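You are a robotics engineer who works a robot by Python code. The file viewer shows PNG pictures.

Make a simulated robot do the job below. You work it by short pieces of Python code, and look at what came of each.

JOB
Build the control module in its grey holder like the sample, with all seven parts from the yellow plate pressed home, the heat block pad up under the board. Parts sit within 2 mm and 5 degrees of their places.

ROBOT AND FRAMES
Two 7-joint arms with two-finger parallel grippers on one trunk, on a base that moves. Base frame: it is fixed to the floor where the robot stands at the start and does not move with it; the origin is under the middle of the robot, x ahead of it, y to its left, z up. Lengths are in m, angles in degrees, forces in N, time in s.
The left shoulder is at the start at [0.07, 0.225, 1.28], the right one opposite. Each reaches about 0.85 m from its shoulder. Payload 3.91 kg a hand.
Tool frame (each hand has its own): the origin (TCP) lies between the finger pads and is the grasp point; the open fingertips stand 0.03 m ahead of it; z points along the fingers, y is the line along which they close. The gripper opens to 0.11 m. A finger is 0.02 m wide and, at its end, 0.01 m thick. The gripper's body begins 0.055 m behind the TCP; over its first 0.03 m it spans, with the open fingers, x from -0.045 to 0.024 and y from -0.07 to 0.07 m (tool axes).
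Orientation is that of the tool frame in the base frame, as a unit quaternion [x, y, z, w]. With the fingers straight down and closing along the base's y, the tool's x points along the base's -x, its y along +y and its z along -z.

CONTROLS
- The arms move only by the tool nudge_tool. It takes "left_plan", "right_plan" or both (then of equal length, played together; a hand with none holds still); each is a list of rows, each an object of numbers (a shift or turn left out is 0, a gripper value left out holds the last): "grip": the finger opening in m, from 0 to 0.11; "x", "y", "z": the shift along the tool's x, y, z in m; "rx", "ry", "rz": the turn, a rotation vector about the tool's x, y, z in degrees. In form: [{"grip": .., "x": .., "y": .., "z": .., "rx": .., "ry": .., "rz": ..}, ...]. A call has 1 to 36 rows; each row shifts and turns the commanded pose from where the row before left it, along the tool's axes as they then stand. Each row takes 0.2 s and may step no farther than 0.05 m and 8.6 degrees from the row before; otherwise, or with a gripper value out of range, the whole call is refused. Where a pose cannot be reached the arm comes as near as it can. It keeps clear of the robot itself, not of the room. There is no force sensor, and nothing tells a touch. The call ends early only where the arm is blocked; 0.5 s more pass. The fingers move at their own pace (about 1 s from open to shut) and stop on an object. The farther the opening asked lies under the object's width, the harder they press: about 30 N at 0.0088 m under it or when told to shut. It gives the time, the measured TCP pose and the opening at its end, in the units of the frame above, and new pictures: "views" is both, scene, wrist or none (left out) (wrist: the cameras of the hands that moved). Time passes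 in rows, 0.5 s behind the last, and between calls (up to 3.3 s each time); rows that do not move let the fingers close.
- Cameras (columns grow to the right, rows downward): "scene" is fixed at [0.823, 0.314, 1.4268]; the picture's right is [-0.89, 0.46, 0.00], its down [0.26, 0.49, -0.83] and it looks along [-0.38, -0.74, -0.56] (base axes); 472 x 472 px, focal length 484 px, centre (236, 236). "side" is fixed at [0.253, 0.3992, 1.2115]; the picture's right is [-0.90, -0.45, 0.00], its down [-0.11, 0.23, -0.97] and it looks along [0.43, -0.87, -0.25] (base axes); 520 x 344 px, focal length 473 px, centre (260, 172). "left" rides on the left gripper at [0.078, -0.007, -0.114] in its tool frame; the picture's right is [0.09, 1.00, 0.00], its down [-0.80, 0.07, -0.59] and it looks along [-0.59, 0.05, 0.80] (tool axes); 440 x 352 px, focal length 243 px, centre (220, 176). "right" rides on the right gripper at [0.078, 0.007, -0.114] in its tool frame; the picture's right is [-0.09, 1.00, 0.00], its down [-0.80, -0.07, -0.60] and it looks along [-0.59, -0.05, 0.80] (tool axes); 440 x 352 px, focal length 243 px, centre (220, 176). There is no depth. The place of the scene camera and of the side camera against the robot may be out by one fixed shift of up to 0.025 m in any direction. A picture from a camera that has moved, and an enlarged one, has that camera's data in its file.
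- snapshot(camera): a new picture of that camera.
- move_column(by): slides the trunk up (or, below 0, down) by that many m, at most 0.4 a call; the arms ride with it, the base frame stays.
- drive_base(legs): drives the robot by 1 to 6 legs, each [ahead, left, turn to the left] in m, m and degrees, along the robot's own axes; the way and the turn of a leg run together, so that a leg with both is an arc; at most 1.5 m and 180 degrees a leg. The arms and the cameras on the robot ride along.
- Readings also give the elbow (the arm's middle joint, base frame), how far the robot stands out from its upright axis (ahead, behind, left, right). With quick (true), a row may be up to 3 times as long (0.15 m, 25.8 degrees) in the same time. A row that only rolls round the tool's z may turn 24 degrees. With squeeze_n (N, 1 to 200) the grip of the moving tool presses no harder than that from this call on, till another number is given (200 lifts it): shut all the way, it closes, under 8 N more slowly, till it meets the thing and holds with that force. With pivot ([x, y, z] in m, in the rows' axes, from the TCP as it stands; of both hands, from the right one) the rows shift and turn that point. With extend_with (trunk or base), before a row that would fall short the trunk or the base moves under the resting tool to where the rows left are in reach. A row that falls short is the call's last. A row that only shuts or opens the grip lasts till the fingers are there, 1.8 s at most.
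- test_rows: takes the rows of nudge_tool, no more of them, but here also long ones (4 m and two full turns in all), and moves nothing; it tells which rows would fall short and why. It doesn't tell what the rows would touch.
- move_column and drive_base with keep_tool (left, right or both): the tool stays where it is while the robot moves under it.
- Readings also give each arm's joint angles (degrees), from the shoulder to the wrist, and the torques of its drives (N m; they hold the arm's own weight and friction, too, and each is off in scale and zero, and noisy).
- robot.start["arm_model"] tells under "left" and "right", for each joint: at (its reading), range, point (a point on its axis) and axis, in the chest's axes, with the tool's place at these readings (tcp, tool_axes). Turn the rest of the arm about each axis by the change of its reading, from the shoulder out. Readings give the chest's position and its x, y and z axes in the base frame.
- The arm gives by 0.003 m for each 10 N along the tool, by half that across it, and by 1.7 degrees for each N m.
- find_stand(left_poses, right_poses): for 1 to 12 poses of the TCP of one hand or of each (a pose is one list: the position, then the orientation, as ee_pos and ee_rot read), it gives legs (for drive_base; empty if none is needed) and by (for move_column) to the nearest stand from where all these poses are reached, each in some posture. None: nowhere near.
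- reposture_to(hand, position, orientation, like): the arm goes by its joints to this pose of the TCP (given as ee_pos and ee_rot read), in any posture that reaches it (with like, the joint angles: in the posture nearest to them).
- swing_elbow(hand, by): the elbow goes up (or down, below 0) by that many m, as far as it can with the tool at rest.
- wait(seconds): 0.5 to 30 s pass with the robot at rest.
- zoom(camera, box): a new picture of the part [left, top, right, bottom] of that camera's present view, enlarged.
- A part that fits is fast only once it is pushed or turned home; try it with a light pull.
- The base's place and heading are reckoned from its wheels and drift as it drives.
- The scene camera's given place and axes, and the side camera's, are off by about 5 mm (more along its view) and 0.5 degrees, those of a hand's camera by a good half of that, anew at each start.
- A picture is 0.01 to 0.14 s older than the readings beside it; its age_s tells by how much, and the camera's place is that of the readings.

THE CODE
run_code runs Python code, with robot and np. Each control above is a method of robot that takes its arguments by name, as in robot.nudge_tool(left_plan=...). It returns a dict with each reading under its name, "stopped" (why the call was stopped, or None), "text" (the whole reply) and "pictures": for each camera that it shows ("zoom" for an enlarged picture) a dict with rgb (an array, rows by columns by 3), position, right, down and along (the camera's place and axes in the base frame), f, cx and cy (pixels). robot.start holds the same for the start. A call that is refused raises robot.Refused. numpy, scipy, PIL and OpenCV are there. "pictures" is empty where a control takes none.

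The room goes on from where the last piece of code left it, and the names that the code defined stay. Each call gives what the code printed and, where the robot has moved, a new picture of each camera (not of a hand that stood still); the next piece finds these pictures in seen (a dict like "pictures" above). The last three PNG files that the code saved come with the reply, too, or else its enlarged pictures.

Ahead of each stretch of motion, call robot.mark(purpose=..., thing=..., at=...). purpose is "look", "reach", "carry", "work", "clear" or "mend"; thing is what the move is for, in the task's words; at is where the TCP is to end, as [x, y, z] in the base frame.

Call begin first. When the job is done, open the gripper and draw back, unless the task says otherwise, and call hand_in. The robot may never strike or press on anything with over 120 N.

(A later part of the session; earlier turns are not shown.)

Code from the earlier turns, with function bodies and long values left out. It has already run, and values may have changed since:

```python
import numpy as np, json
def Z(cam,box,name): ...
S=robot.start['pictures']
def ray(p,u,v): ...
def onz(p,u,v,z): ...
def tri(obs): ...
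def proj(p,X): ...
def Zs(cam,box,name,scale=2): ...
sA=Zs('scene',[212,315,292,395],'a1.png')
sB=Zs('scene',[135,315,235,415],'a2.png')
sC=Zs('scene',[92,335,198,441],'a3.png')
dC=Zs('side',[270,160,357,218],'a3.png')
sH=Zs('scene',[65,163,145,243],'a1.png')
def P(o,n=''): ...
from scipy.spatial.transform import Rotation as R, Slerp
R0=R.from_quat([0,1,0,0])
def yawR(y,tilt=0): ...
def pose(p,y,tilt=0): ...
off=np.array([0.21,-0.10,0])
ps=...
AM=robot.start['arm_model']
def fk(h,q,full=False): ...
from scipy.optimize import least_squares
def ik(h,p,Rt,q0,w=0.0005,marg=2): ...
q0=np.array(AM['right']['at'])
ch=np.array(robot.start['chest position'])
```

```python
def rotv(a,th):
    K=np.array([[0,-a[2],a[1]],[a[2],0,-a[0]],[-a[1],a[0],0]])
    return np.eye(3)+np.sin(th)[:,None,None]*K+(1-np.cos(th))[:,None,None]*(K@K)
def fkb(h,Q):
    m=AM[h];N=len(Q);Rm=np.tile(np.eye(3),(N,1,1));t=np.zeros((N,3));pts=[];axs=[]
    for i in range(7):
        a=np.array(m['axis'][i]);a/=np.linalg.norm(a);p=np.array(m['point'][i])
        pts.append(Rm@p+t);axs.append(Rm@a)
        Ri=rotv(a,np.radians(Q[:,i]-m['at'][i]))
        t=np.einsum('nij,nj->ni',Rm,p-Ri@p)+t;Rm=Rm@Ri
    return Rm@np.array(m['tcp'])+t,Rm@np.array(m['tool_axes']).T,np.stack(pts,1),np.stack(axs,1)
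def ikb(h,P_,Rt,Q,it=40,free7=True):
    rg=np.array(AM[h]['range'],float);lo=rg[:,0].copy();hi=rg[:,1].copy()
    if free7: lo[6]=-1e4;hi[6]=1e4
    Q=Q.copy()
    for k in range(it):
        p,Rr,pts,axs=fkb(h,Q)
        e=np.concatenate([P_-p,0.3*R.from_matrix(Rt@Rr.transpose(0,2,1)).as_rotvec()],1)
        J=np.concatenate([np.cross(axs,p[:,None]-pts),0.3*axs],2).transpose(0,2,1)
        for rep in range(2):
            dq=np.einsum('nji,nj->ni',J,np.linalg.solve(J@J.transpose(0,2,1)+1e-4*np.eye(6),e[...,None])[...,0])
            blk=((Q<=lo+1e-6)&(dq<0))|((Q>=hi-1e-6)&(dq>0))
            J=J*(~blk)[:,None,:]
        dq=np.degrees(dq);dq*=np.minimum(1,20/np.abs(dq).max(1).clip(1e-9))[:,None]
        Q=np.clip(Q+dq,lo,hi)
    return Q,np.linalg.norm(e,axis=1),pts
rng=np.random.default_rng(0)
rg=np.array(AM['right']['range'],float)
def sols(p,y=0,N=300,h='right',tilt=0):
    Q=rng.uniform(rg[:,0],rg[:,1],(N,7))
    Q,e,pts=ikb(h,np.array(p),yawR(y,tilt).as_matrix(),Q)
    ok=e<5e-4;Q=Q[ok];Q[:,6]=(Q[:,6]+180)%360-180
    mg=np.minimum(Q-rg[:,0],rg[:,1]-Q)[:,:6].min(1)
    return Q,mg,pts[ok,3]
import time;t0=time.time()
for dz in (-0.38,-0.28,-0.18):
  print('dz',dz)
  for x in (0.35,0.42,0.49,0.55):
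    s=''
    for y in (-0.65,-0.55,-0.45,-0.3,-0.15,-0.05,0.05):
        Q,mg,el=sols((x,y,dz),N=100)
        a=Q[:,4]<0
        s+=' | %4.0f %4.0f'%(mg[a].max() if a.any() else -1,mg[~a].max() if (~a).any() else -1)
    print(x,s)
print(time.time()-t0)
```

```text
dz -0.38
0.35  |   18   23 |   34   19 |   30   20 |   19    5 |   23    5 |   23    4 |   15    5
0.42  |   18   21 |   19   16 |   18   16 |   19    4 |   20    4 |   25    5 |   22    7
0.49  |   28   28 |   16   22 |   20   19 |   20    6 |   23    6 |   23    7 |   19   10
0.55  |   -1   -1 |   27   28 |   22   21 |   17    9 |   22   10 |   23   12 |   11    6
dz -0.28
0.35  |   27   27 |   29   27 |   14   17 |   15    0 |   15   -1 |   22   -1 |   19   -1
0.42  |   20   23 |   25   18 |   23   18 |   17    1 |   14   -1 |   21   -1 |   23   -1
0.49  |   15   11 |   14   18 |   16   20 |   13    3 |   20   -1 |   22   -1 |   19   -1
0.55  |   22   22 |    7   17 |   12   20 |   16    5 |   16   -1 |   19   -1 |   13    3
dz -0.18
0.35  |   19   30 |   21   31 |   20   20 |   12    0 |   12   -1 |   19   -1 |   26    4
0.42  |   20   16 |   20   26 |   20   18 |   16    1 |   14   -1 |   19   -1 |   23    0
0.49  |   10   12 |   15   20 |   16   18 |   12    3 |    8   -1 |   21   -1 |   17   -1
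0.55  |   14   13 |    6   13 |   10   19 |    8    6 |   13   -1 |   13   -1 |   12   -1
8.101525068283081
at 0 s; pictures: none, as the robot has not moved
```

```python
def show(p,y=0,h='right',tilt=0,N=600):
    Q,mg,el=sols(p,y,N,h,tilt)
    print('---',p,y,len(Q))
    o=np.argsort(-mg);kept=[]
    for i in o:
        if all(np.abs(Q[i,:6]-Q[j,:6]).max()>28 for j in kept): kept.append(i)
    for i in sorted(kept,key=lambda i:(Q[i,4]>0,Q[i,0])): print(np.round(Q[i]),'m',round(mg[i]),'el',np.round(el[i],2))
show((0.387,-0.472,-0.165))
show((0.43,-0.59,-0.38))
show((0.43,-0.45,-0.38))
show((0.49,-0.3,-0.38))
show((0.54,-0.03,-0.38))
show((0.36,-0.04,-0.38))
```

```text
--- (0.387, -0.472, -0.165) 0 244
[ -6. 130.  -9. 107. -62.  33. 114.] m 17 el [ 0.1  -0.46  0.19]
[123.  -9. 106. 105.  71.  29. 174.] m 13 el [ 0.32 -0.19  0.16]
[143.  -1. 126. 109.  41.  40. 161.] m 21 el [ 0.25 -0.23  0.23]
[157.  10. 141. 111.   9.  44. 147.] m 6 el [ 0.19 -0.29  0.27]
--- (0.43, -0.59, -0.38) 0 482
[-60. 129.  -5.  73. -22.  35. 119.] m 6 el [ 0.24 -0.46  0.08]
[  21.   20.   42.   74.   -0. -103.  -45.] m 12 el [ 0.18 -0.34 -0.25]
[  24.   19.   49.   72.  -29. -104.  -23.] m 11 el [ 0.19 -0.34 -0.25]
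[  29.   21.   56.   65.  -58. -106.   -1.] m 9 el [ 0.21 -0.35 -0.23]
[ 57.  71. -66.  57. -78.  -4.  73.] m 6 el [ 0.17 -0.5  -0.05]
[ 76.  72. -95.  60. -72.   6.  79.] m 12 el [ 0.17 -0.5  -0.03]
[  96.   70. -126.   63.  -63.   15.   86.] m 21 el [ 0.18 -0.5   0.  ]
[-64. 142. -24.  74.   8.  36. 141.] m 2 el [ 0.28 -0.41  0.09]
[  21.   23.   33.   72.   28. -104.  -66.] m 11 el [ 0.18 -0.35 -0.25]
[  23.   27.   24.   66.   56. -106.  -89.] m 9 el [ 0.19 -0.37 -0.23]
[  75.   16.   94.   55.   82.  -12. -160.] m 2 el [ 0.34 -0.32 -0.07]
[  93.   21.  122.   64.   61.   17. -178.] m 23 el [ 0.34 -0.34  0.01]
[108.  30. 142.  71.  32.  32. 159.] m 5 el [ 0.31 -0.38  0.07]
--- (0.43, -0.45, -0.38) 0 463
[-64. 115.  30.  92. -54.  10. 115.] m 2 el [ 0.2  -0.49  0.05]
[-53. 134.   1.  95. -28.  20. 131.] m 13 el [ 0.24 -0.44  0.11]
[  16.    1.   43.   95.  -32. -111.  -12.] m 4 el [ 0.16 -0.24 -0.28]
[ 56.  73. -69.  87. -77.  -9. 101.] m 7 el [ 0.16 -0.5  -0.05]
[ 78.  74. -98.  88. -71.  -3. 104.] m 13 el [ 0.17 -0.5  -0.02]
[ 101.   71. -127.   90.  -63.    4.  109.] m 20 el [ 0.18 -0.5   0.01]
[   8.   15.   19.   95.   33. -111.  -53.] m 4 el [ 0.12 -0.31 -0.28]
[  10.    6.   31.   97.    0. -109.  -32.] m 6 el [ 0.14 -0.27 -0.29]
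[  79.  -12.   98.   86.   79.  -10. -164.] m 5 el [ 0.36 -0.18 -0.06]
[ 101.   -3.  127.   92.   54.   10. -178.] m 20 el [ 0.36 -0.22  0.05]
--- (0.49, -0.3, -0.38) 0 447
[-65. 146.  24.  94. -37.  17. 146.] m 1 el [ 0.3  -0.38  0.09]
[  15.   -5.   21.   95.  -29. -110.    8.] m 5 el [ 0.16 -0.21 -0.28]
[  22.  -11.   34.   91.  -57. -115.   25.] m 0 el [ 0.19 -0.18 -0.27]
[ 76.  53. -92.  87. -76.  -7. 123.] m 8 el [ 0.26 -0.45 -0.05]
[  97.   49. -124.   90.  -61.    5.  131.] m 23 el [ 0.28 -0.44  0.02]
[  12.    2.   10.   96.    0. -109.  -10.] m 6 el [ 0.15 -0.24 -0.29]
[  13.    9.   -1.   95.   29. -110.  -29.] m 5 el [ 0.15 -0.27 -0.28]
[  17.   18.  -13.   91.   57. -115.  -46.] m 0 el [ 0.17 -0.31 -0.27]
[ 108.  -18.  142.   93.   43.   15. -163.] m 5 el [ 0.34 -0.14  0.08]
--- (0.54, -0.03, -0.38) 0 304
[  26.  -10.  -20.   76.   -0. -104.   22.] m 11 el [ 0.21 -0.16 -0.26]
[  26.  -13.  -11.   74.  -28. -104.   43.] m 10 el [ 0.21 -0.15 -0.25]
[  30.  -17.   -1.   68.  -56. -106.   65.] m 6 el [ 0.23 -0.14 -0.24]
[ 79.   8. -95.  59. -79.  -6. 141.] m 5 el [ 0.36 -0.24 -0.06]
[  94.    4. -123.   66.  -61.   16.  156.] m 23 el [ 0.37 -0.22  0.01]
[  28.   -8.  -29.   74.   30. -104.   -0.] m 11 el [ 0.22 -0.17 -0.25]
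[  34.   -8.  -37.   66.   61. -107.  -25.] m 8 el [ 0.25 -0.17 -0.23]
--- (0.36, -0.04, -0.38) 0 236
[  -8.  -13.  -17.  112.  -38. -113.   51.] m 2 el [ 0.05 -0.15 -0.29]
[ 74.  23. -95. 106. -83. -17. 173.] m 1 el [ 0.34 -0.32 -0.08]
[  99.   15. -123.  110.  -58.   -2. -177.] m 24 el [ 0.36 -0.28  0.04]
[ 118.   -3. -145.  113.  -29.    8. -163.] m 2 el [ 0.34 -0.19  0.13]
[  -3.    2.  -32.  114.    0. -111.   32.] m 4 el [ 0.07 -0.22 -0.3 ]
[   5.   10.  -45.  113.   31. -113.   16.] m 2 el [ 0.11 -0.26 -0.29]
at 0 s; pictures: none, as the robot has not moved
```

```python
keys=np.array([(0.757,-0.124,0.895),(0.739,-0.068,0.895),(0.745,-0.213,0.9),(0.568,-0.145,0.9),(0.577,-0.222,0.895),(0.64,-0.69,0.9),(0.67,-0.70,0.94),(0.757,-0.124,0.98),(0.57,-0.145,0.98),(0.65,-0.69,1.0),(0.66,-0.42,1.0)])
def famA(p,y=0,n=14):
    Q=np.tile([97,40,-124,80,-61,8,120.],(n,1));Q[:,0]+=np.linspace(-25,40,n);Q[:,2]-=np.linspace(-30,20,n)
    Q,e,pts=ikb('right',np.array(p),yawR(y).as_matrix(),Q,it=25)
    mg=np.minimum(Q-rg[:,0],rg[:,1]-Q)[:,:6].min(1);mg[e>5e-4]=-1
    i=mg.argmax();return mg[i],Q[i]
for col in (0.05,0,-0.05):
  for bx in (0.18,0.22):
    for by in (-0.05,-0.10,-0.15):
        c=np.array([bx+0.003,by-0.003,1.279+col])
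        print(col,bx,by,[int(famA(k-c)[0]) for k in keys])
```

```text
0.05 0.18 -0.05 [23, 19, 24, 25, 24, 25, 8, 22, 23, 15, 17]
0.05 0.18 -0.1 [17, 8, 24, 25, 24, 26, 21, 20, 24, 14, 17]
0.05 0.18 -0.15 [4, -1, 23, 25, 24, 25, 21, 12, 25, 15, 19]
0.05 0.22 -0.05 [24, 24, 24, 24, 24, 25, 20, 22, 22, 13, 15]
0.05 0.22 -0.1 [23, 17, 25, 24, 24, 26, 21, 23, 24, 13, 17]
0.05 0.22 -0.15 [15, 6, 24, 25, 24, 26, 21, 18, 26, 12, 18]
0 0.18 -0.05 [22, 21, 23, 23, 22, 20, 12, 20, 22, 9, 13]
0 0.18 -0.1 [20, 13, 22, 24, 23, 20, 16, 20, 24, 10, 14]
0 0.18 -0.15 [9, -1, 22, 25, 24, 20, 16, 13, 23, 8, 16]
0 0.22 -0.05 [23, 24, 23, 22, 22, 20, 16, 22, 19, 8, 10]
0 0.22 -0.1 [23, 18, 23, 24, 23, 19, 15, 21, 23, 6, 12]
0 0.22 -0.15 [17, 9, 23, 25, 24, 19, 15, 18, 23, 6, 15]
-0.05 0.18 -0.05 [21, 21, 20, 22, 20, 14, 9, 17, 21, 3, 8]
-0.05 0.18 -0.1 [21, 14, 21, 24, 22, 15, 10, 16, 21, 4, 11]
-0.05 0.18 -0.15 [12, 2, 21, 25, 23, 14, 12, 13, 20, 4, 13]
-0.05 0.22 -0.05 [22, 22, 21, 21, 18, 13, 10, 18, 16, 2, 6]
-0.05 0.22 -0.1 [22, 19, 22, 24, 21, 12, 10, 17, 21, 1, 9]
-0.05 0.22 -0.15 [18, 11, 22, 25, 23, 12, 9, 16, 21, 0, 12]
at 0 s; pictures: none, as the robot has not moved
```

```python
robot.mark(purpose='reach',thing='the parts on the yellow plate and the grey holder',at=[0.60,-0.56,1.175])
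r=robot.drive_base(legs=[[0.21,-0.085,0]]);print(r['text'])
r=robot.move_column(by=0.06);print(r['text'])
last=r
```

```text
t: 2.4
left_ee_pos: [0.7177, -0.0926, 1.206]
left_ee_rot: [-0.001, 1.0, 0.002, -0.002]
left_grip_width: 0.1103
left_joint angles: [128.9, 1.1, -112.8, 71.7, -83.8, 43.3, 154.9]
left_joint torques: [18.14, 5.14, 6.26, -4.32, 0.03, 0.07, 0.1]
left_elbow: [0.5133, 0.1321, 1.4615]
right_ee_pos: [0.5946, -0.5589, 1.1152]
right_ee_rot: [0.001, 1.0, 0.0, -0.002]
right_grip_width: 0.1101
right_joint angles: [-2.5, 118.8, -1.8, 105.6, -77.2, 26.4, 108.8]
right_joint torques: [9.39, 11.5, 7.35, -2.96, -0.19, -0.14, -0.08]
right_elbow: [0.3012, -0.5721, 1.4213]
trunk travel left (down, up): [-0.775, 0.165]
robot x, y, heading: [0.2002, -0.0805, -0.1]
stands out: [0.566, 0.265, 0.285, 0.565]
chest position: [0.2092, -0.0855, 1.2812]
chest axes: [[1.0, 0.0005, -0.0049], [-0.0005, 1.0, 0.0028], [0.0049, -0.0028, 1.0]]
t: 3.7
left_ee_pos: [0.7173, -0.0908, 1.2658]
left_ee_rot: [-0.001, 1.0, 0.001, -0.001]
left_grip_width: 0.1103
left_joint angles: [128.8, 1.2, -112.7, 71.8, -83.7, 43.1, 155.0]
left_joint torques: [18.05, 5.13, 6.54, -4.43, -0.09, 0.13, 0.03]
left_elbow: [0.5114, 0.1314, 1.5226]
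right_ee_pos: [0.5956, -0.5588, 1.1749]
right_ee_rot: [0.001, 1.0, 0.0, -0.002]
right_grip_width: 0.1101
right_joint angles: [-2.5, 118.8, -1.8, 105.5, -77.2, 26.4, 108.8]
right_joint torques: [9.95, 12.24, 7.72, -3.02, -0.18, 0.04, -0.17]
right_elbow: [0.3004, -0.5701, 1.4841]
trunk travel left (down, up): [-0.835, 0.105]
robot x, y, heading: [0.2003, -0.0805, -0.1]
stands out: [0.565, 0.265, 0.286, 0.564]
chest position: [0.2096, -0.0834, 1.3397]
chest axes: [[1.0, 0.0005, -0.0042], [-0.0005, 1.0, 0.0023], [0.0042, -0.0023, 1.0]]
at 4 s; pictures: scene, right, left, side
```

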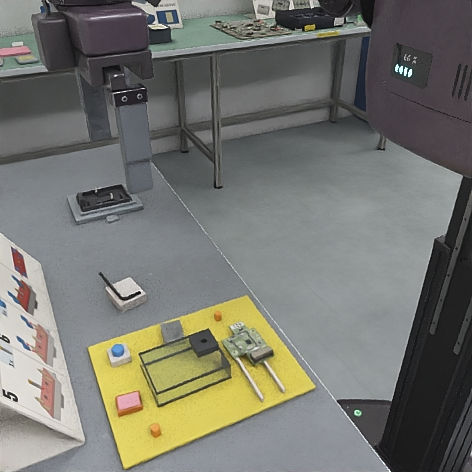

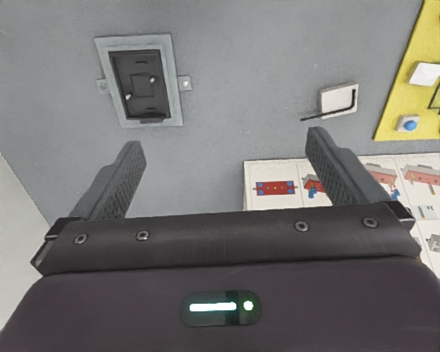

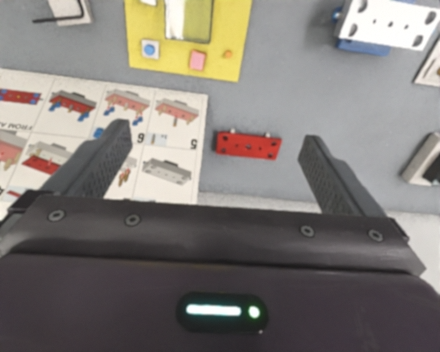

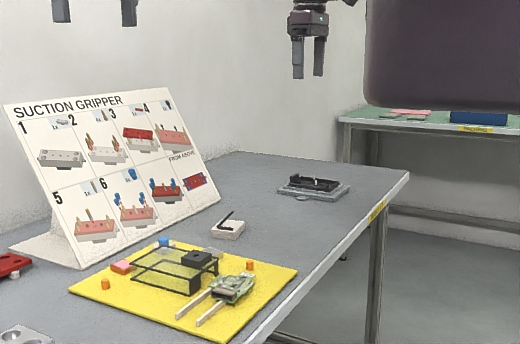

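```python
V1={k:dict(v) for k,v in seen.items()}
pose1={'right':(last['right_ee_pos'],last['right_ee_rot']),'left':(last['left_ee_pos'],last['left_ee_rot'])}
r1H=Zs('right',[80,30,205,130],'a1.png')
r1P=Zs('right',[300,40,440,152],'a2.png')
l1S=Zs('left',[360,115,440,195],'a3.png')
for uv in [(403,178),(432,135),(430,185)]: print(onz(V1['left'],*uv,0.875))
```

```text
a1.png (880, 704) f 1709.8
a2.png (880, 704) f 1526.6
a3.png (880, 704) f 2137.2
[0.9718 0.409  0.875 ]
[0.848  0.4094 0.875 ]
[0.9877 0.493  0.875 ]
at 4 s; pictures: a1.png, a2.png, a3.png
```

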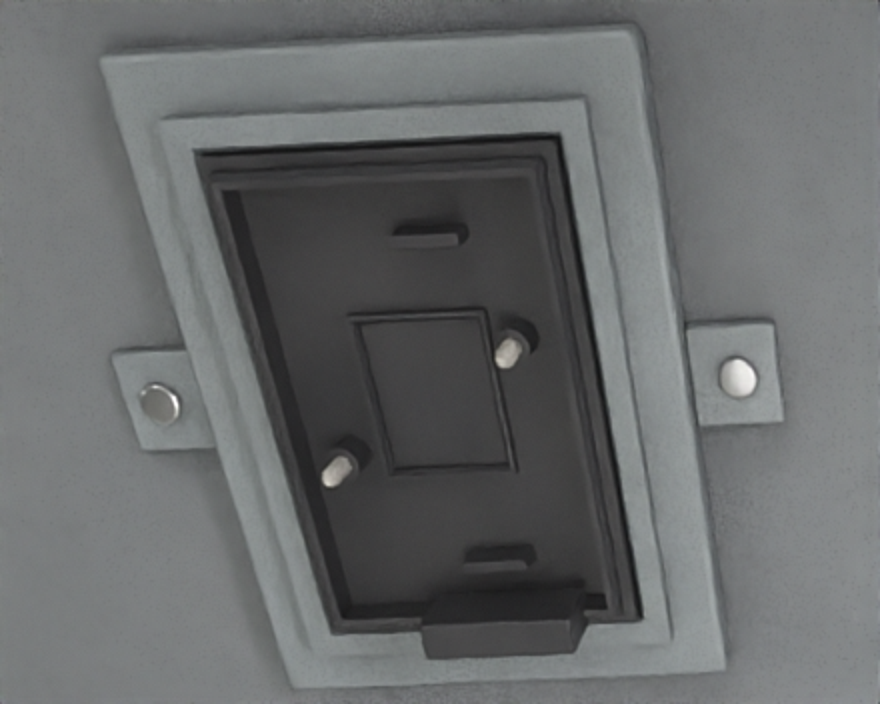

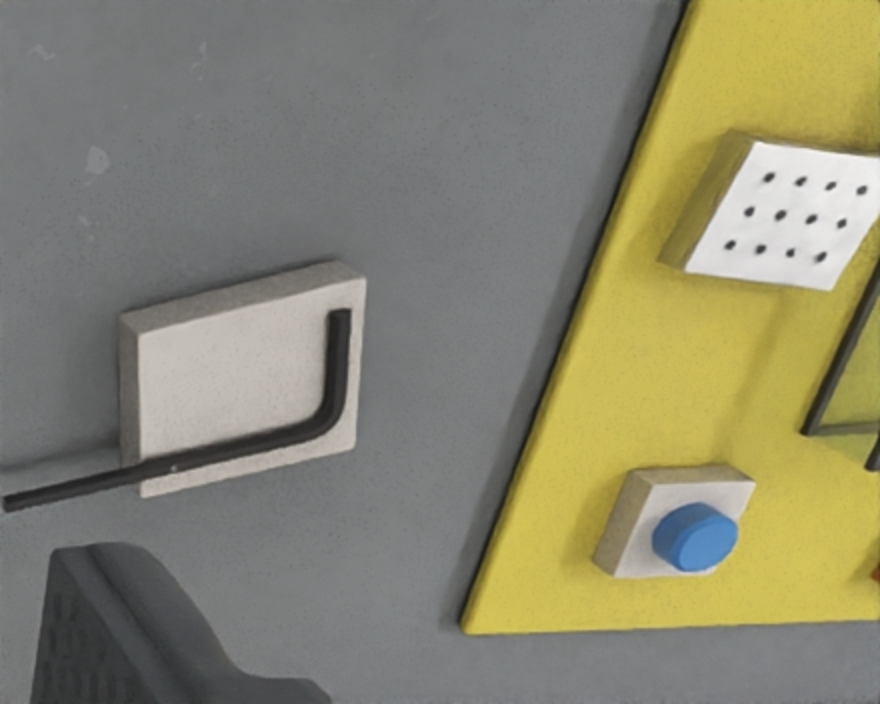

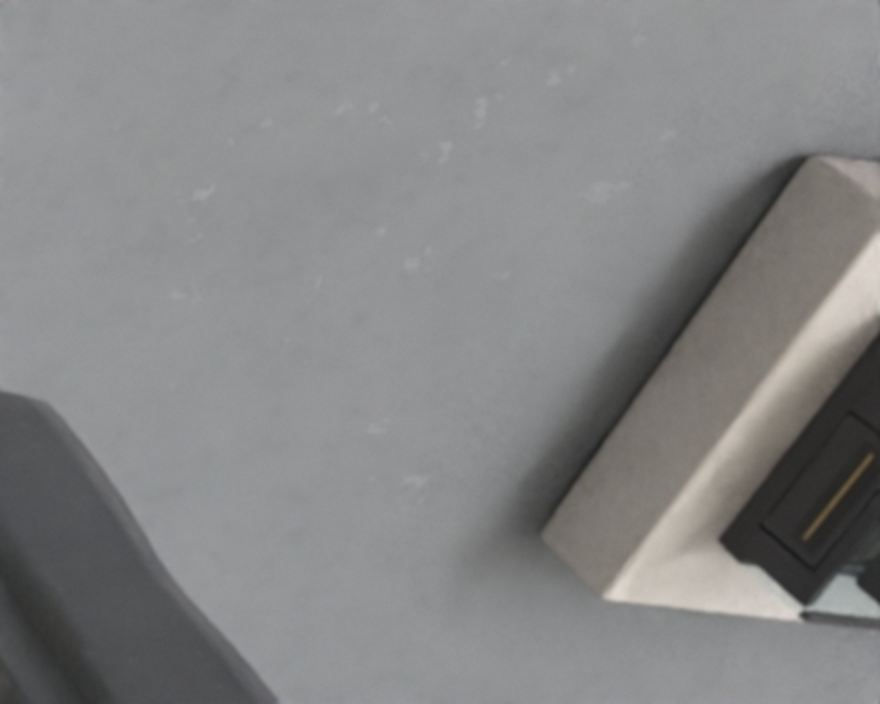

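```python
def cur(h): return np.array(last[h+'_ee_pos'],float),R.from_quat(last[h+'_ee_rot'])
def rows_from(p0,r0,seq):
    rows=[];p,r=np.array(p0,float),r0
    for s in seq:
        p1,r1=np.array(s[0],float),s[1]
        d=r.inv().apply(p1-p);w=np.degrees((r.inv()*r1).as_rotvec())
        row=dict(x=float(d[0]),y=float(d[1]),z=float(d[2]),rx=float(w[0]),ry=float(w[1]),rz=float(w[2]))
        if len(s)>2 and s[2] is not None: row['grip']=float(s[2])
        rows.append(row);p,r=p1,r1
    return rows
def ease(n,a=0.25):
    t=(np.arange(n)+0.5)/n;v=np.minimum(1,np.minimum(t,1-t)/a+0.15);s=np.cumsum(v);return s/s[-1]
def curve(pts,rad=0.04):
    pts=[np.array(p,float) for p in pts];out=[pts[0]]
    for i in range(1,len(pts)-1):
        a,b,c=pts[i-1],pts[i],pts[i+1]
        la,lc=np.linalg.norm(b-a),np.linalg.norm(c-b)
        ra,rc=min(rad,0.5*la),min(rad,0.5*lc)
        s,e=b+(a-b)/la*ra,b+(c-b)/lc*rc
        for t in np.linspace(0,1,12): out.append((1-t)**2*s+2*t*(1-t)*b+t*t*e)
    out.append(pts[-1]);out=np.array(out)
    L=np.r_[0,np.cumsum(np.linalg.norm(np.diff(out,axis=0),axis=1))]
    return out,L
def path(p0,r0,pts,r1=None,rv=None,step=0.045,astep=8.0,win=(0,1),grip=None,gat=0.0,rad=0.04,nmin=2):
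    # rv: world rotation vector (deg) overriding the shortest turn
    if rv is None: rv=np.degrees(((r1 if r1 is not None else r0)*r0.inv()).as_rotvec())
    rv=np.array(rv,float);C,L=curve([p0]+list(pts),rad)
    for n in range(nmin,80):
        s=ease(n);Pp=np.array([np.interp(s*L[-1],L,C[:,k]) for k in range(3)]).T
        u=np.clip((s-win[0])/(win[1]-win[0]),0,1)
        if np.diff(np.r_[0,s]).max()*L[-1]<=step and np.diff(np.r_[0,u]).max()*np.linalg.norm(rv)<=astep: break
    return [(Pp[i],R.from_rotvec(np.radians(rv)*u[i])*r0,grip if (grip is not None and s[i]>=gat) else None) for i in range(n)]
pL,rL=cur('left')
for cam,yaw,tl in [((0.76,0.42,1.18),26,14),((0.74,0.42,1.2),24,18),((0.72,0.42,1.2),22,22)]:
    rt=yawR(yaw,tl);tp=np.array(cam)-rt.apply([0.078,-0.007,-0.114])
    seq=path(pL,rL,[tp],rt);rows=rows_from(pL,rL,seq)
    print(tp,len(rows),robot.test_rows(left_plan=rows)['text'])
```

```text
[0.8497 0.4716 1.0883] 17 every row is in reach
[0.8371 0.4709 1.1157] 17 every row is in reach
[0.824  0.4696 1.1235] 16 every row is in reach
at 4 s; pictures: scene, side
```

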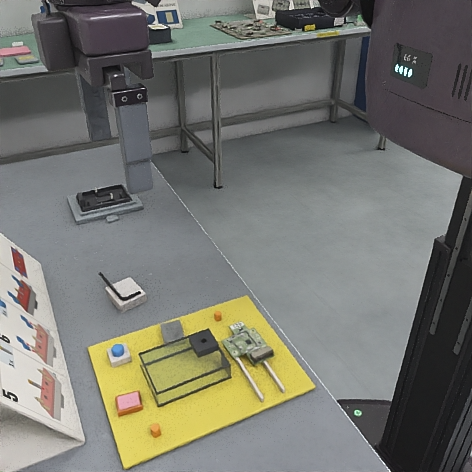

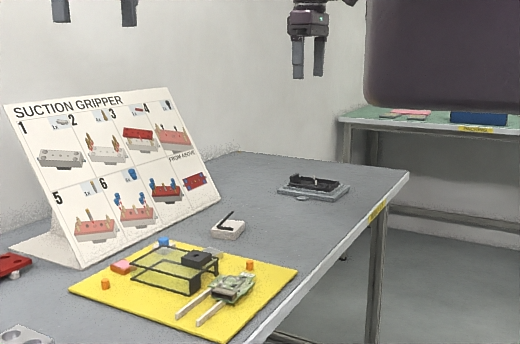

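```python
cam,yaw,tl=(0.76,0.42,1.18),26,14
rt=yawR(yaw,tl);tp=np.array(cam)-rt.apply([0.078,-0.007,-0.114])
seq=path(pL,rL,[(0.73,0.30,1.10),tp],rt,rad=0.15);rows=rows_from(pL,rL,seq)
t=robot.test_rows(left_plan=rows)['text'];print(t,len(rows))
if t.startswith('every'):
    robot.mark(purpose='look',thing='the sample',at=tp.tolist())
    last=robot.nudge_tool(left_plan=rows,views='wrist');print(last['text'])
    pl=last['pictures']['left'];c=proj(pl,(0.915,0.50,0.92));print(c)
    lS=Zs('left',[c[0]-80,c[1]-64,c[0]+80,c[1]+64],'a1.png')
```

```text
every row is in reach 17
t: 7.9
left_ee_pos: [0.8495, 0.4711, 1.0919]
left_ee_rot: [-0.221, 0.967, 0.027, 0.122]
left_grip_width: 0.1103
left_joint angles: [97.9, 36.4, -128.7, 23.7, -65.3, 29.3, 111.9]
left_joint torques: [20.58, -1.41, 2.71, -3.74, 0.49, 0.05, 0.11]
left_elbow: [0.5241, 0.3072, 1.3588]
right_ee_pos: [0.5923, -0.5556, 1.1768]
right_ee_rot: [0.001, 1.0, 0.0, -0.001]
right_grip_width: 0.1101
right_joint angles: [-2.1, 118.7, -2.2, 105.5, -77.2, 26.4, 108.5]
right_joint torques: [8.73, 12.49, 7.86, -3.81, -0.01, 0.06, -0.1]
right_elbow: [0.2989, -0.5711, 1.4821]
left joints allow a turn about the tool's z of: [300.0, -60.0]
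trunk travel left (down, up): [-0.835, 0.105]
robot x, y, heading: [0.2002, -0.0805, -0.1]
stands out: [0.689, 0.265, 0.621, 0.561]
chest position: [0.2082, -0.0808, 1.3396]
chest axes: [[1.0, 0.0005, -0.0033], [-0.0005, 1.0, -0.0003], [0.0033, 0.0003, 1.0]]
[216.6785 101.5012]
a1.png (880, 704) f 1335.8
at 8 s; pictures: scene, left, side, a1.png
```

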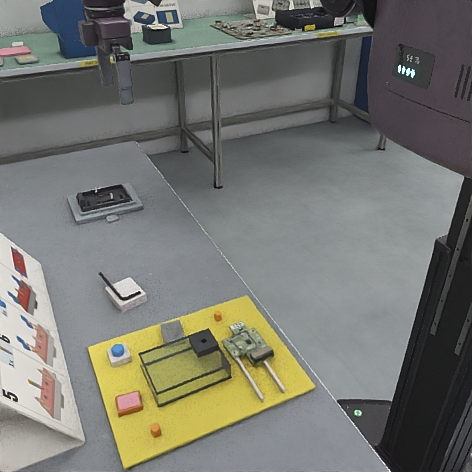

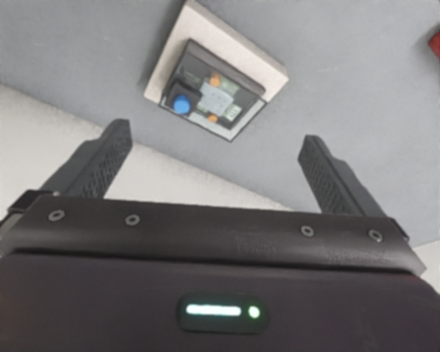

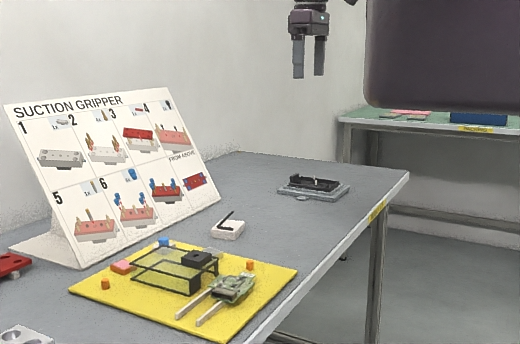

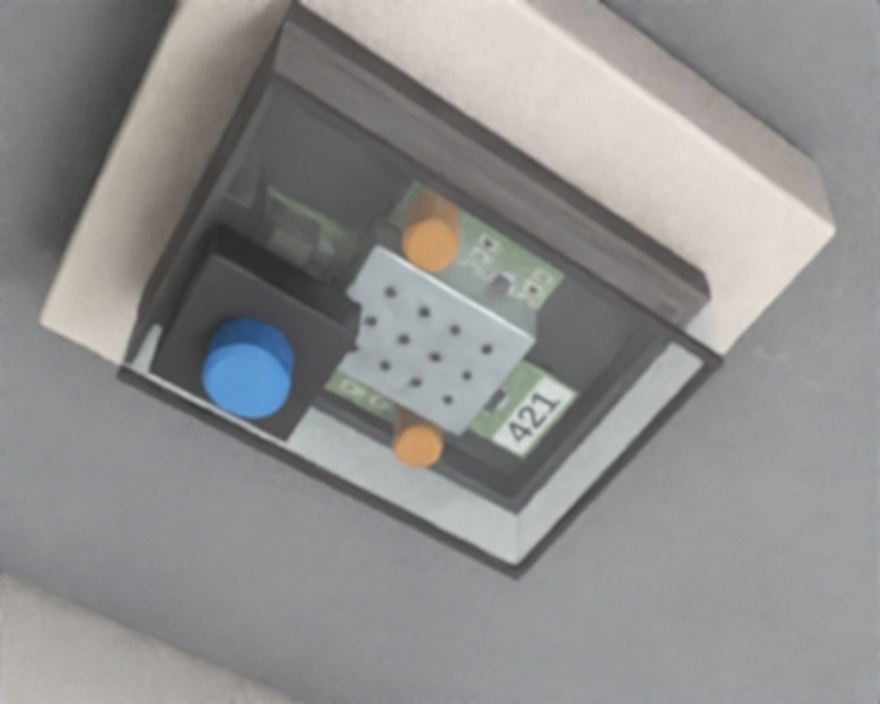

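```python
lS1=Zs('left',[150,30,275,145],'a1.png')
lS2=Zs('left',[160,45,235,115],'a2.png')
for n,uv,zz in [('cover tl',(120,375),0.945),('c',(518,578),0.945),('c',(722,360),0.945),('btn',(248,378),0.965),('cap',(430,245),0.935),('cap',(418,445),0.935)]: print(n,onz(lS,*uv,zz))
```

```text
a1.png (880, 704) f 1486.8
a2.png (880, 704) f 2442.6
cover tl [0.9398 0.4381 0.945 ]
c [0.9443 0.5395 0.945 ]
c [0.8716 0.5424 0.945 ]
btn [0.9123 0.4578 0.965 ]
cap [0.8859 0.4815 0.935 ]
cap [0.9297 0.5033 0.935 ]
at 8 s; pictures: a1.png, a2.png
```

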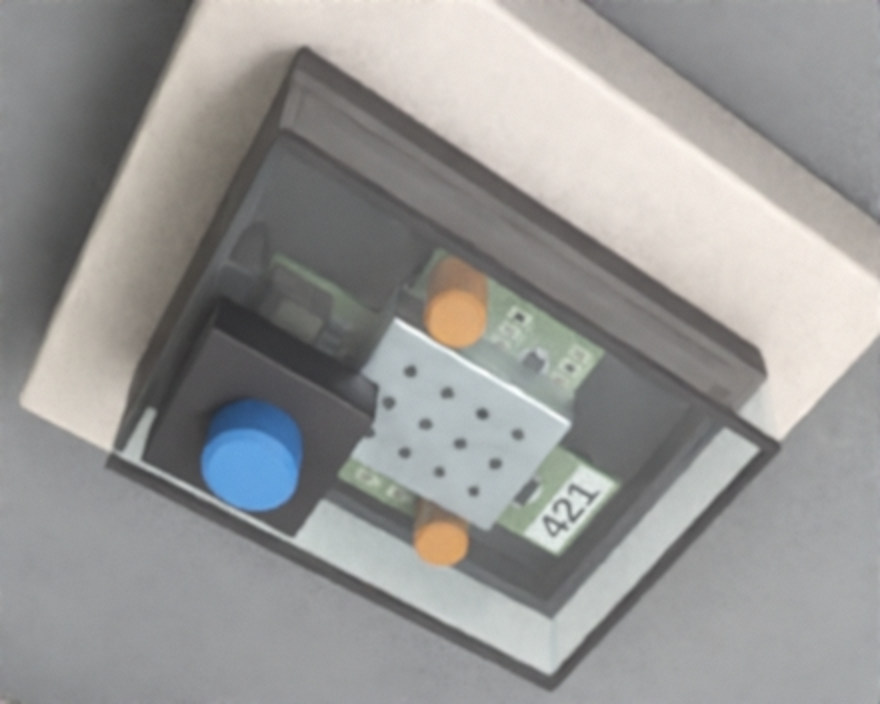

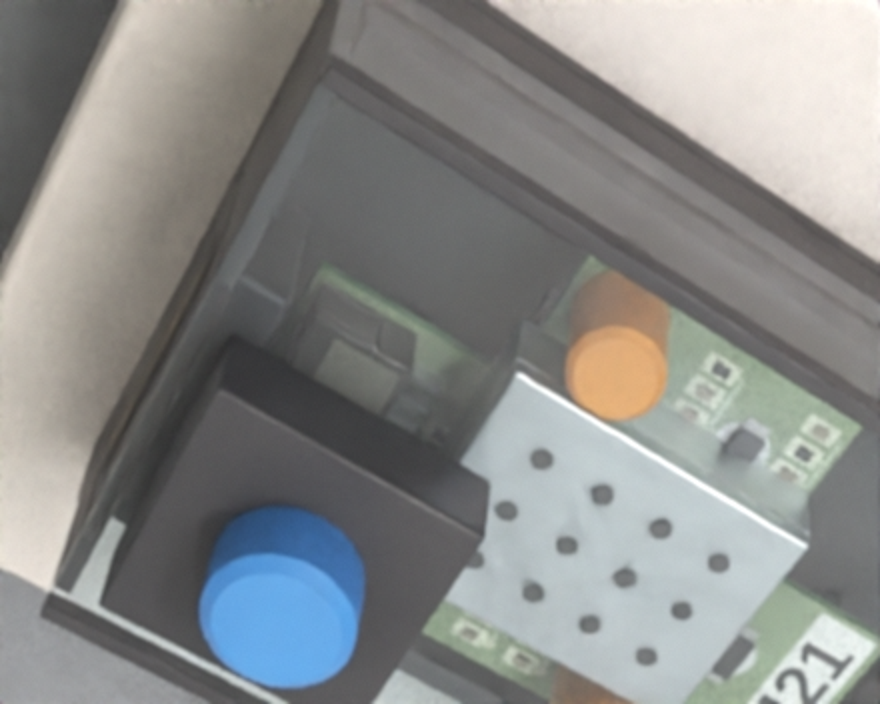

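```python
p=robot.snapshot(camera='right')['pictures']['right']
print({k:v for k,v in p.items() if k!='rgb'},last['right_ee_pos'],last['right_ee_rot'])
def camR(p): return np.array([p['right'],p['down'],p['along']],float).T
for pp,(tp_,tq) in [(p,(last['right_ee_pos'],last['right_ee_rot'])),(S['right'],(robot.start['right_ee_pos'],robot.start['right_ee_rot'])),(V1['right'],pose1['right'])]:
    rr=R.from_quat(tq);print(rr.inv().apply(np.array(pp['position'])-tp_),(rr.inv().as_matrix()@camR(pp)).T.ravel())
fA=Zs('right',[100,130,175,190],'a1.png')
fB=Zs('right',[290,115,365,175],'a2.png')
r2H=Zs('right',[80,30,205,130],'a3.png')
pr,rr=cur('right')
for sy in (-1,1):
    print([np.round(proj(fA if sy<0 else fB,pr+rr.apply([x,sy*y,0.03]))).tolist() for x in (0.01,-0.01) for y in (0.055,0.065)])
```

```text
{'position': array([ 0.5131, -0.5493,  1.2896]), 'right': array([0.0862, 0.9963, 0.002 ]), 'down': array([ 0.8011, -0.0704,  0.5944]), 'along': array([ 0.5923, -0.0496, -0.8042]), 'f': 242.9, 'cx': 220.0, 'cy': 176.0, 'age_s': 0.031} [0.5923, -0.5556, 1.1768] [0.001, 1.0, 0.0, -0.001]
[ 0.0794  0.0061 -0.1126] [-0.0842  0.9965 -0.0022 -0.8    -0.0688 -0.596  -0.594  -0.0484  0.803 ]
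[ 0.0811  0.005  -0.1161] [-0.086   0.9963 -0.0019 -0.8004 -0.0703 -0.5953 -0.5932 -0.0497  0.8035]
[ 0.0806  0.0069 -0.1142] [-0.0862  0.9963 -0.0016 -0.8005 -0.0703 -0.5953 -0.5932 -0.05    0.8035]
a1.png (880, 704) f 2849.6
a2.png (880, 704) f 2849.6
a3.png (880, 704) f 1709.8
[[414.0, 86.0], [238.0, 100.0], [511.0, 385.0], [348.0, 397.0]]
[[186.0, 106.0], [375.0, 91.0], [142.0, 426.0], [317.0, 413.0]]
at 8 s; pictures: a1.png, a2.png, a3.png
```

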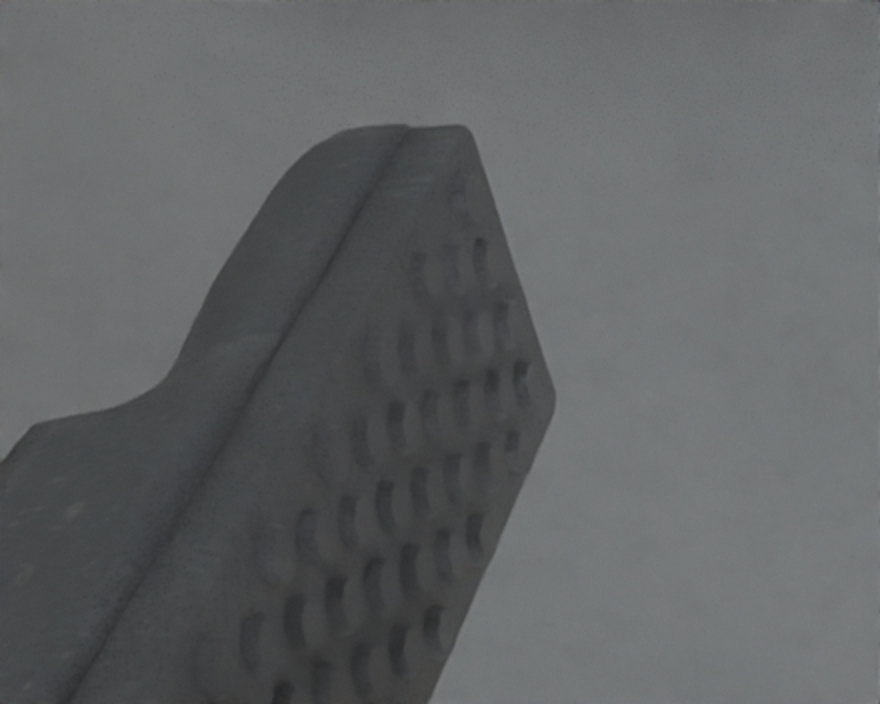

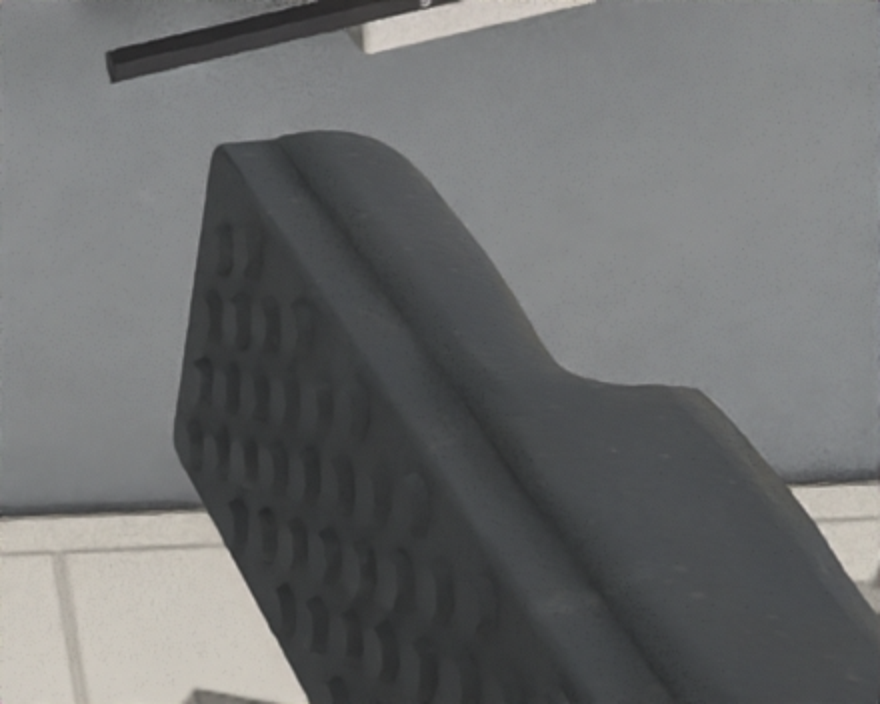

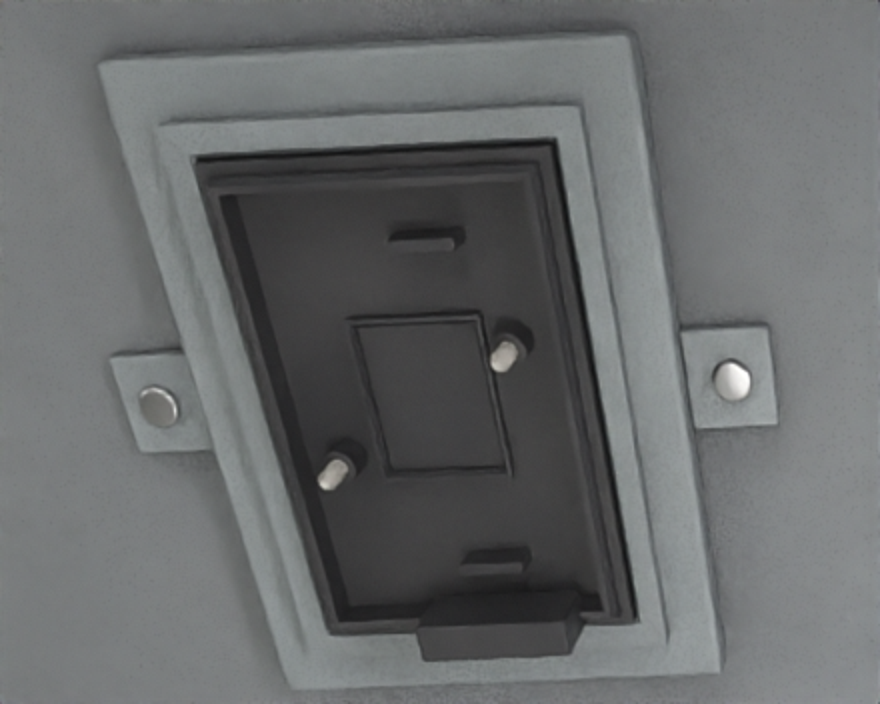

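```python
import cv2
print(r1H['position'],r2H['position'],camR(r1H).T,camR(r2H).T,sep='\n')
print(pose1['right'])
for uv,zz in [((738,377),0.868),((159,403),0.868),((508,355),0.897),((430,240),0.885)]:
    X=onz(r1H,*uv,zz);pr_=proj(r2H,X)
    g1=cv2.cvtColor(r1H['rgb'],cv2.COLOR_RGB2GRAY).astype(np.float32);g2=cv2.cvtColor(r2H['rgb'],cv2.COLOR_RGB2GRAY).astype(np.float32)
    u,v=uv;res=cv2.matchTemplate(g2[v-70:v+70,u-70:u+70],g1[v-50:v+50,u-50:u+50],cv2.TM_CCOEFF_NORMED)
    k=np.unravel_index(res.argmax(),res.shape);print(uv,'pred',pr_-uv,'seen',k[1]-20,k[0]-20,X)
r=robot.snapshot(camera='right');print(r['text'],r.keys())
```

```text
[ 0.5155 -0.5517  1.2894]
[ 0.5131 -0.5493  1.2896]
[[ 0.0882  0.9961  0.0013]
 [ 0.8027 -0.0719  0.5921]
 [ 0.5899 -0.0512 -0.8059]]
[[ 0.0862  0.9963  0.002 ]
 [ 0.8011 -0.0704  0.5944]
 [ 0.5923 -0.0496 -0.8042]]
([0.5956, -0.5588, 1.1749], [0.001, 1.0, 0.0, -0.002])
(738, 377) pred [-10.6208   4.874 ] seen -5 3 [ 0.6265 -0.6204  0.868 ]
(159, 403) pred [-9.4317  3.6097] seen -2 3 [ 0.6201 -0.7604  0.868 ]
(508, 355) pred [-10.6566   5.3548] seen -4 4 [ 0.6097 -0.6654  0.897 ]
(430, 240) pred [-10.4953   5.4652] seen -3 5 [ 0.5872 -0.6798  0.885 ]
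taken dict_keys(['stopped', 'text', 'taken', 'pictures'])
at 8 s; pictures: none, as the robot has not moved
```

```python
pr,rr=cur('right')
tp=np.array([0.74,-0.125,1.02]);rt=yawR(8)
rows=rows_from(pr,rr,path(pr,rr,[tp],rt));print(robot.test_rows(right_plan=rows)['text'])
ch=np.array(last['chest position']);qn=np.array(last['right_joint angles'])
for tp in [np.array([0.74,-0.125,1.02]),np.array([0.70,-0.14,1.05]),np.array([0.62,-0.16,1.08])]:
    m,q=famA(tp-ch,8);print(tp,m,np.round(q))
    for s in np.linspace(0,1,9):
        p_,R_,pts,_=fk('right',qn+(q-qn)*s,True);print('   ',p_+ch,R_[:,2],pts[3]+ch)
for uv in [(245,160),(440,153),(244,210)]: print(onz(V1['right'],*uv,0.855))
print(tri([(S['side'],4,104),(V1['left'],198,204)]),tri([(S['side'],163,84),(S['scene'],0,233)]))
```

```text
right hand would fall short: row 10, 11, 12, 13, 14 (row 10: joint 1, 2 at its end (1 is at the shoulder); short by 0.028 m and 0.0 degrees; another posture of the arm reaches the last pose; with extend_with the robot looks for a place from which the rows are in reach)
[ 0.74  -0.125  1.02 ] 22.7754456657931 [ 104.    8. -124.   77.  -61.   21.  152.]
    [ 0.5887 -0.5533  1.1806] [ 0.0059 -0.0004 -1.    ] [ 0.2982 -0.5662  1.4838]
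    [ 0.5831 -0.55    1.1202] [ 0.0605  0.2302 -0.9713] [ 0.2782 -0.5944  1.4146]
    [ 0.599  -0.4993  1.0582] [ 0.077   0.4388 -0.8953] [ 0.2911 -0.6032  1.3431]
    [ 0.6274 -0.4128  1.014 ] [ 0.0322  0.5921 -0.8052] [ 0.3339 -0.5923  1.2852]
    [ 0.6529 -0.3106  0.9937] [-0.0671  0.6616 -0.7469] [ 0.3965 -0.5632  1.2533]
    [ 0.6669 -0.216   0.9896] [-0.1796  0.6294 -0.7561] [ 0.4644 -0.5184  1.2534]
    [ 0.6749 -0.1488  0.9908] [-0.2407  0.4936 -0.8358] [ 0.5228 -0.4615  1.2843]
    [ 0.6941 -0.1193  0.9959] [-0.1892  0.2715 -0.9437] [ 0.5593 -0.3965  1.3379]
    [ 0.74  -0.125  1.02 ] [-0.  0. -1.] [ 0.5669 -0.3276  1.4019]
[ 0.7  -0.14  1.05] 23.044644671749793 [ 111.   14. -124.   91.  -61.   20.  158.]
    [ 0.5887 -0.5533  1.1806] [ 0.0059 -0.0004 -1.    ] [ 0.2982 -0.5662  1.4838]
    [ 0.5823 -0.5438  1.1259] [ 0.0626  0.2199 -0.9735] [ 0.2763 -0.5934  1.4186]
    [ 0.5985 -0.4888  1.0731] [ 0.0834  0.4239 -0.9019] [ 0.2874 -0.6032  1.351 ]
    [ 0.6261 -0.4011  1.0399] [ 0.0451  0.5765 -0.8159] [ 0.3286 -0.5954  1.2971]
    [ 0.6488 -0.3005  1.0298] [-0.0466  0.648  -0.7602] [ 0.3897 -0.571   1.2693]
    [ 0.6571 -0.2089  1.0327] [-0.152   0.6202 -0.7696] [ 0.4563 -0.5322  1.2736]
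    [ 0.6569 -0.1458  1.0359] [-0.2102  0.4903 -0.8458] [ 0.5131 -0.4819  1.3088]
    [ 0.6656 -0.1226  1.0368] [-0.166   0.2732 -0.9476] [ 0.5478 -0.4234  1.3668]
    [ 0.7  -0.14  1.05] [-0.  0. -1.] [ 0.5532 -0.3602  1.4351]
[ 0.62 -0.16  1.08] 22.647038799697206 [ 119.   23. -122.  113.  -61.   17.  169.]
    [ 0.5887 -0.5533  1.1806] [ 0.0059 -0.0004 -1.    ] [ 0.2982 -0.5662  1.4838]
    [ 0.5798 -0.5349  1.1329] [ 0.0621  0.2014 -0.9776] [ 0.2736 -0.5918  1.4242]
    [ 0.5933 -0.4741  1.0911] [ 0.0865  0.3945 -0.9149] [ 0.2815 -0.6028  1.362 ]
    [ 0.6157 -0.3848  1.0707] [ 0.057   0.5426 -0.8381] [ 0.3189 -0.599   1.3128]
    [ 0.6297 -0.2869  1.0718] [-0.0223  0.6151 -0.7882] [ 0.3762 -0.5809  1.2889]
    [ 0.6263 -0.2011  1.0817] [-0.1156  0.5928 -0.797 ] [ 0.4391 -0.5502  1.2966]
    [ 0.6119 -0.1453  1.0859] [-0.1682  0.4721 -0.8654] [ 0.4926 -0.509   1.3347]
    [ 0.6042 -0.1309  1.0809] [-0.1336  0.2655 -0.9548] [ 0.5242 -0.4598  1.3956]
    [ 0.62 -0.16  1.08] [-0.  0. -1.] [ 0.5265 -0.4051  1.4672]
[ 0.7963 -0.5229  0.855 ]
[ 0.8152 -0.1188  0.855 ]
[ 0.9427 -0.5294  0.855 ]
(array([ 0.9095, -0.0917,  1.1169]), [0.02606574367093506, 0.026065743670935244]) (array([ 0.8314, -0.3001,  1.1171]), [0.040591450284097136, 0.04059145028409691])
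at 8 s; pictures: scene, side
```

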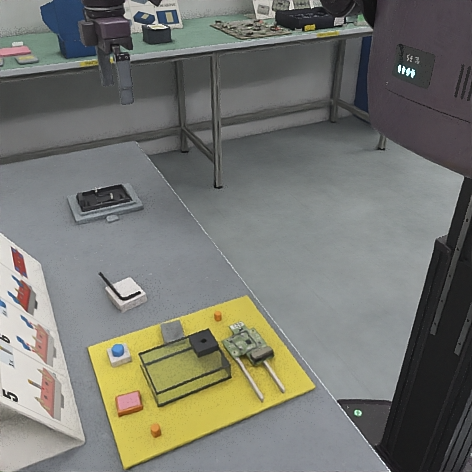

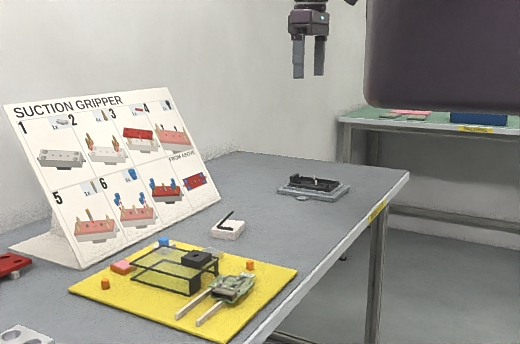

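```python
def ony(p,u,v,y):
    o,d=ray(p,u,v);return o+d*(y-o[1])/d[1]
print(onz(S['side'],82,270,0.86),ony(S['side'],4,104,-0.10),onz(S['side'],220,198,0.86),ony(S['side'],163,84,-0.52))
tp=np.array([0.72,-0.17,1.03])
m,q=famA(tp-ch,81.5);print(tp,m,np.round(q))
for s in np.linspace(0,1,9):
    p_,R_,pts,_=fk('right',qn+(q-qn)*s,True);print('   ',p_+ch,R_[:,2],p_+ch+R_@np.array([0.1,0,-0.114]))
qH=q
```

```text
[ 0.83   -0.1054  0.86  ] [ 0.9609 -0.1     1.125 ] [ 0.8274 -0.5371  0.86  ] [ 0.9684 -0.52    1.1294]
[ 0.72 -0.17  1.03] 21.90013616777088 [ 107.   17. -125.   88.  -61.   18.   79.]
    [ 0.5887 -0.5533  1.1806] [ 0.0059 -0.0004 -1.    ] [ 0.488  -0.5533  1.294 ]
    [ 0.581  -0.5489  1.1249] [ 0.0585  0.2097 -0.976 ] [ 0.4746 -0.5681  1.2312]
    [ 0.5946 -0.5004  1.0685] [ 0.0777  0.4047 -0.9112] [ 0.4861 -0.5458  1.1642]
    [ 0.6207 -0.4193  1.0289] [ 0.0426  0.5519 -0.8329] [ 0.5174 -0.494   1.111 ]
    [ 0.6448 -0.3243  1.0112] [-0.042   0.623  -0.7812] [ 0.5565 -0.4262  1.0806]
    [ 0.6581 -0.237   1.008 ] [-0.1405  0.5993 -0.7881] [ 0.5935 -0.3584  1.0718]
    [ 0.6649 -0.1763  1.0087] [-0.1966  0.4764 -0.857 ] [ 0.6267 -0.3052  1.0789]
    [ 0.6806 -0.1537  1.0115] [-0.1571  0.2668 -0.9509] [ 0.6621 -0.2752  1.1004]
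    [ 0.72 -0.17  1.03] [-0.  0. -1.] [ 0.7052 -0.2689  1.144 ]
at 8 s; pictures: none, as the robot has not moved
```

```python
robot.mark(purpose='reach',thing='the heat block',at=[0.757,-0.124,0.90])
last=robot.reposture_to(hand='right',position=tp.tolist(),orientation=yawR(81.5).as_quat().tolist(),like=qH.tolist());print(last['text'])
pose3=(last['right_ee_pos'],last['right_ee_rot'])
r3=robot.snapshot(camera='right')['pictures']['right']
def around(cam,full,X,w,name,scale=2,dv=0,du=0):
    c=proj(full,X);H,W=full['rgb'].shape[:2];h=w*H/W
    l=float(np.clip(c[0]+du-w/2,0,W-w));t=float(np.clip(c[1]+dv-h/2,0,H-h))
    return Zs(cam,[l,t,l+w,t+h],name,scale)
r3A=around('right',r3,(0.75,-0.12,0.875),120,'a1.png')
r3B=around('right',r3,(0.665,-0.16,0.89),160,'a2.png')
r3C=around('right',r3,(0.57,-0.16,0.88),140,'a3.png')
```

```text
t: 13.0
left_ee_pos: [0.8521, 0.4729, 1.0909]
left_ee_rot: [-0.221, 0.967, 0.028, 0.121]
left_grip_width: 0.1103
left_joint angles: [97.8, 36.2, -128.8, 23.4, -65.2, 29.4, 111.9]
left_joint torques: [20.52, -1.34, 2.65, -3.52, 0.51, -0.01, 0.0]
left_elbow: [0.5281, 0.3062, 1.3637]
right_ee_pos: [0.7202, -0.17, 1.0299]
right_ee_rot: [-0.654, 0.756, 0.001, -0.001]
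right_grip_width: 0.1101
right_joint angles: [106.2, 18.5, -121.9, 88.8, -63.5, 15.7, 78.1]
right_joint torques: [18.37, 0.2, 7.65, -1.99, -0.19, -0.14, -0.13]
right_elbow: [0.5528, -0.3847, 1.4089]
trunk travel left (down, up): [-0.835, 0.105]
robot x, y, heading: [0.2003, -0.0805, -0.1]
stands out: [0.691, 0.265, 0.622, 0.379]
chest position: [0.2111, -0.0788, 1.3404]
chest axes: [[1.0, 0.0005, -0.0051], [-0.0005, 1.0, -0.0014], [0.0051, 0.0015, 1.0]]
a1.png (880, 704) f 1781.0
a2.png (880, 704) f 1335.8
a3.png (880, 704) f 1526.6
at 13 s; pictures: scene, right, side, a1.png, a2.png, a3.png
```

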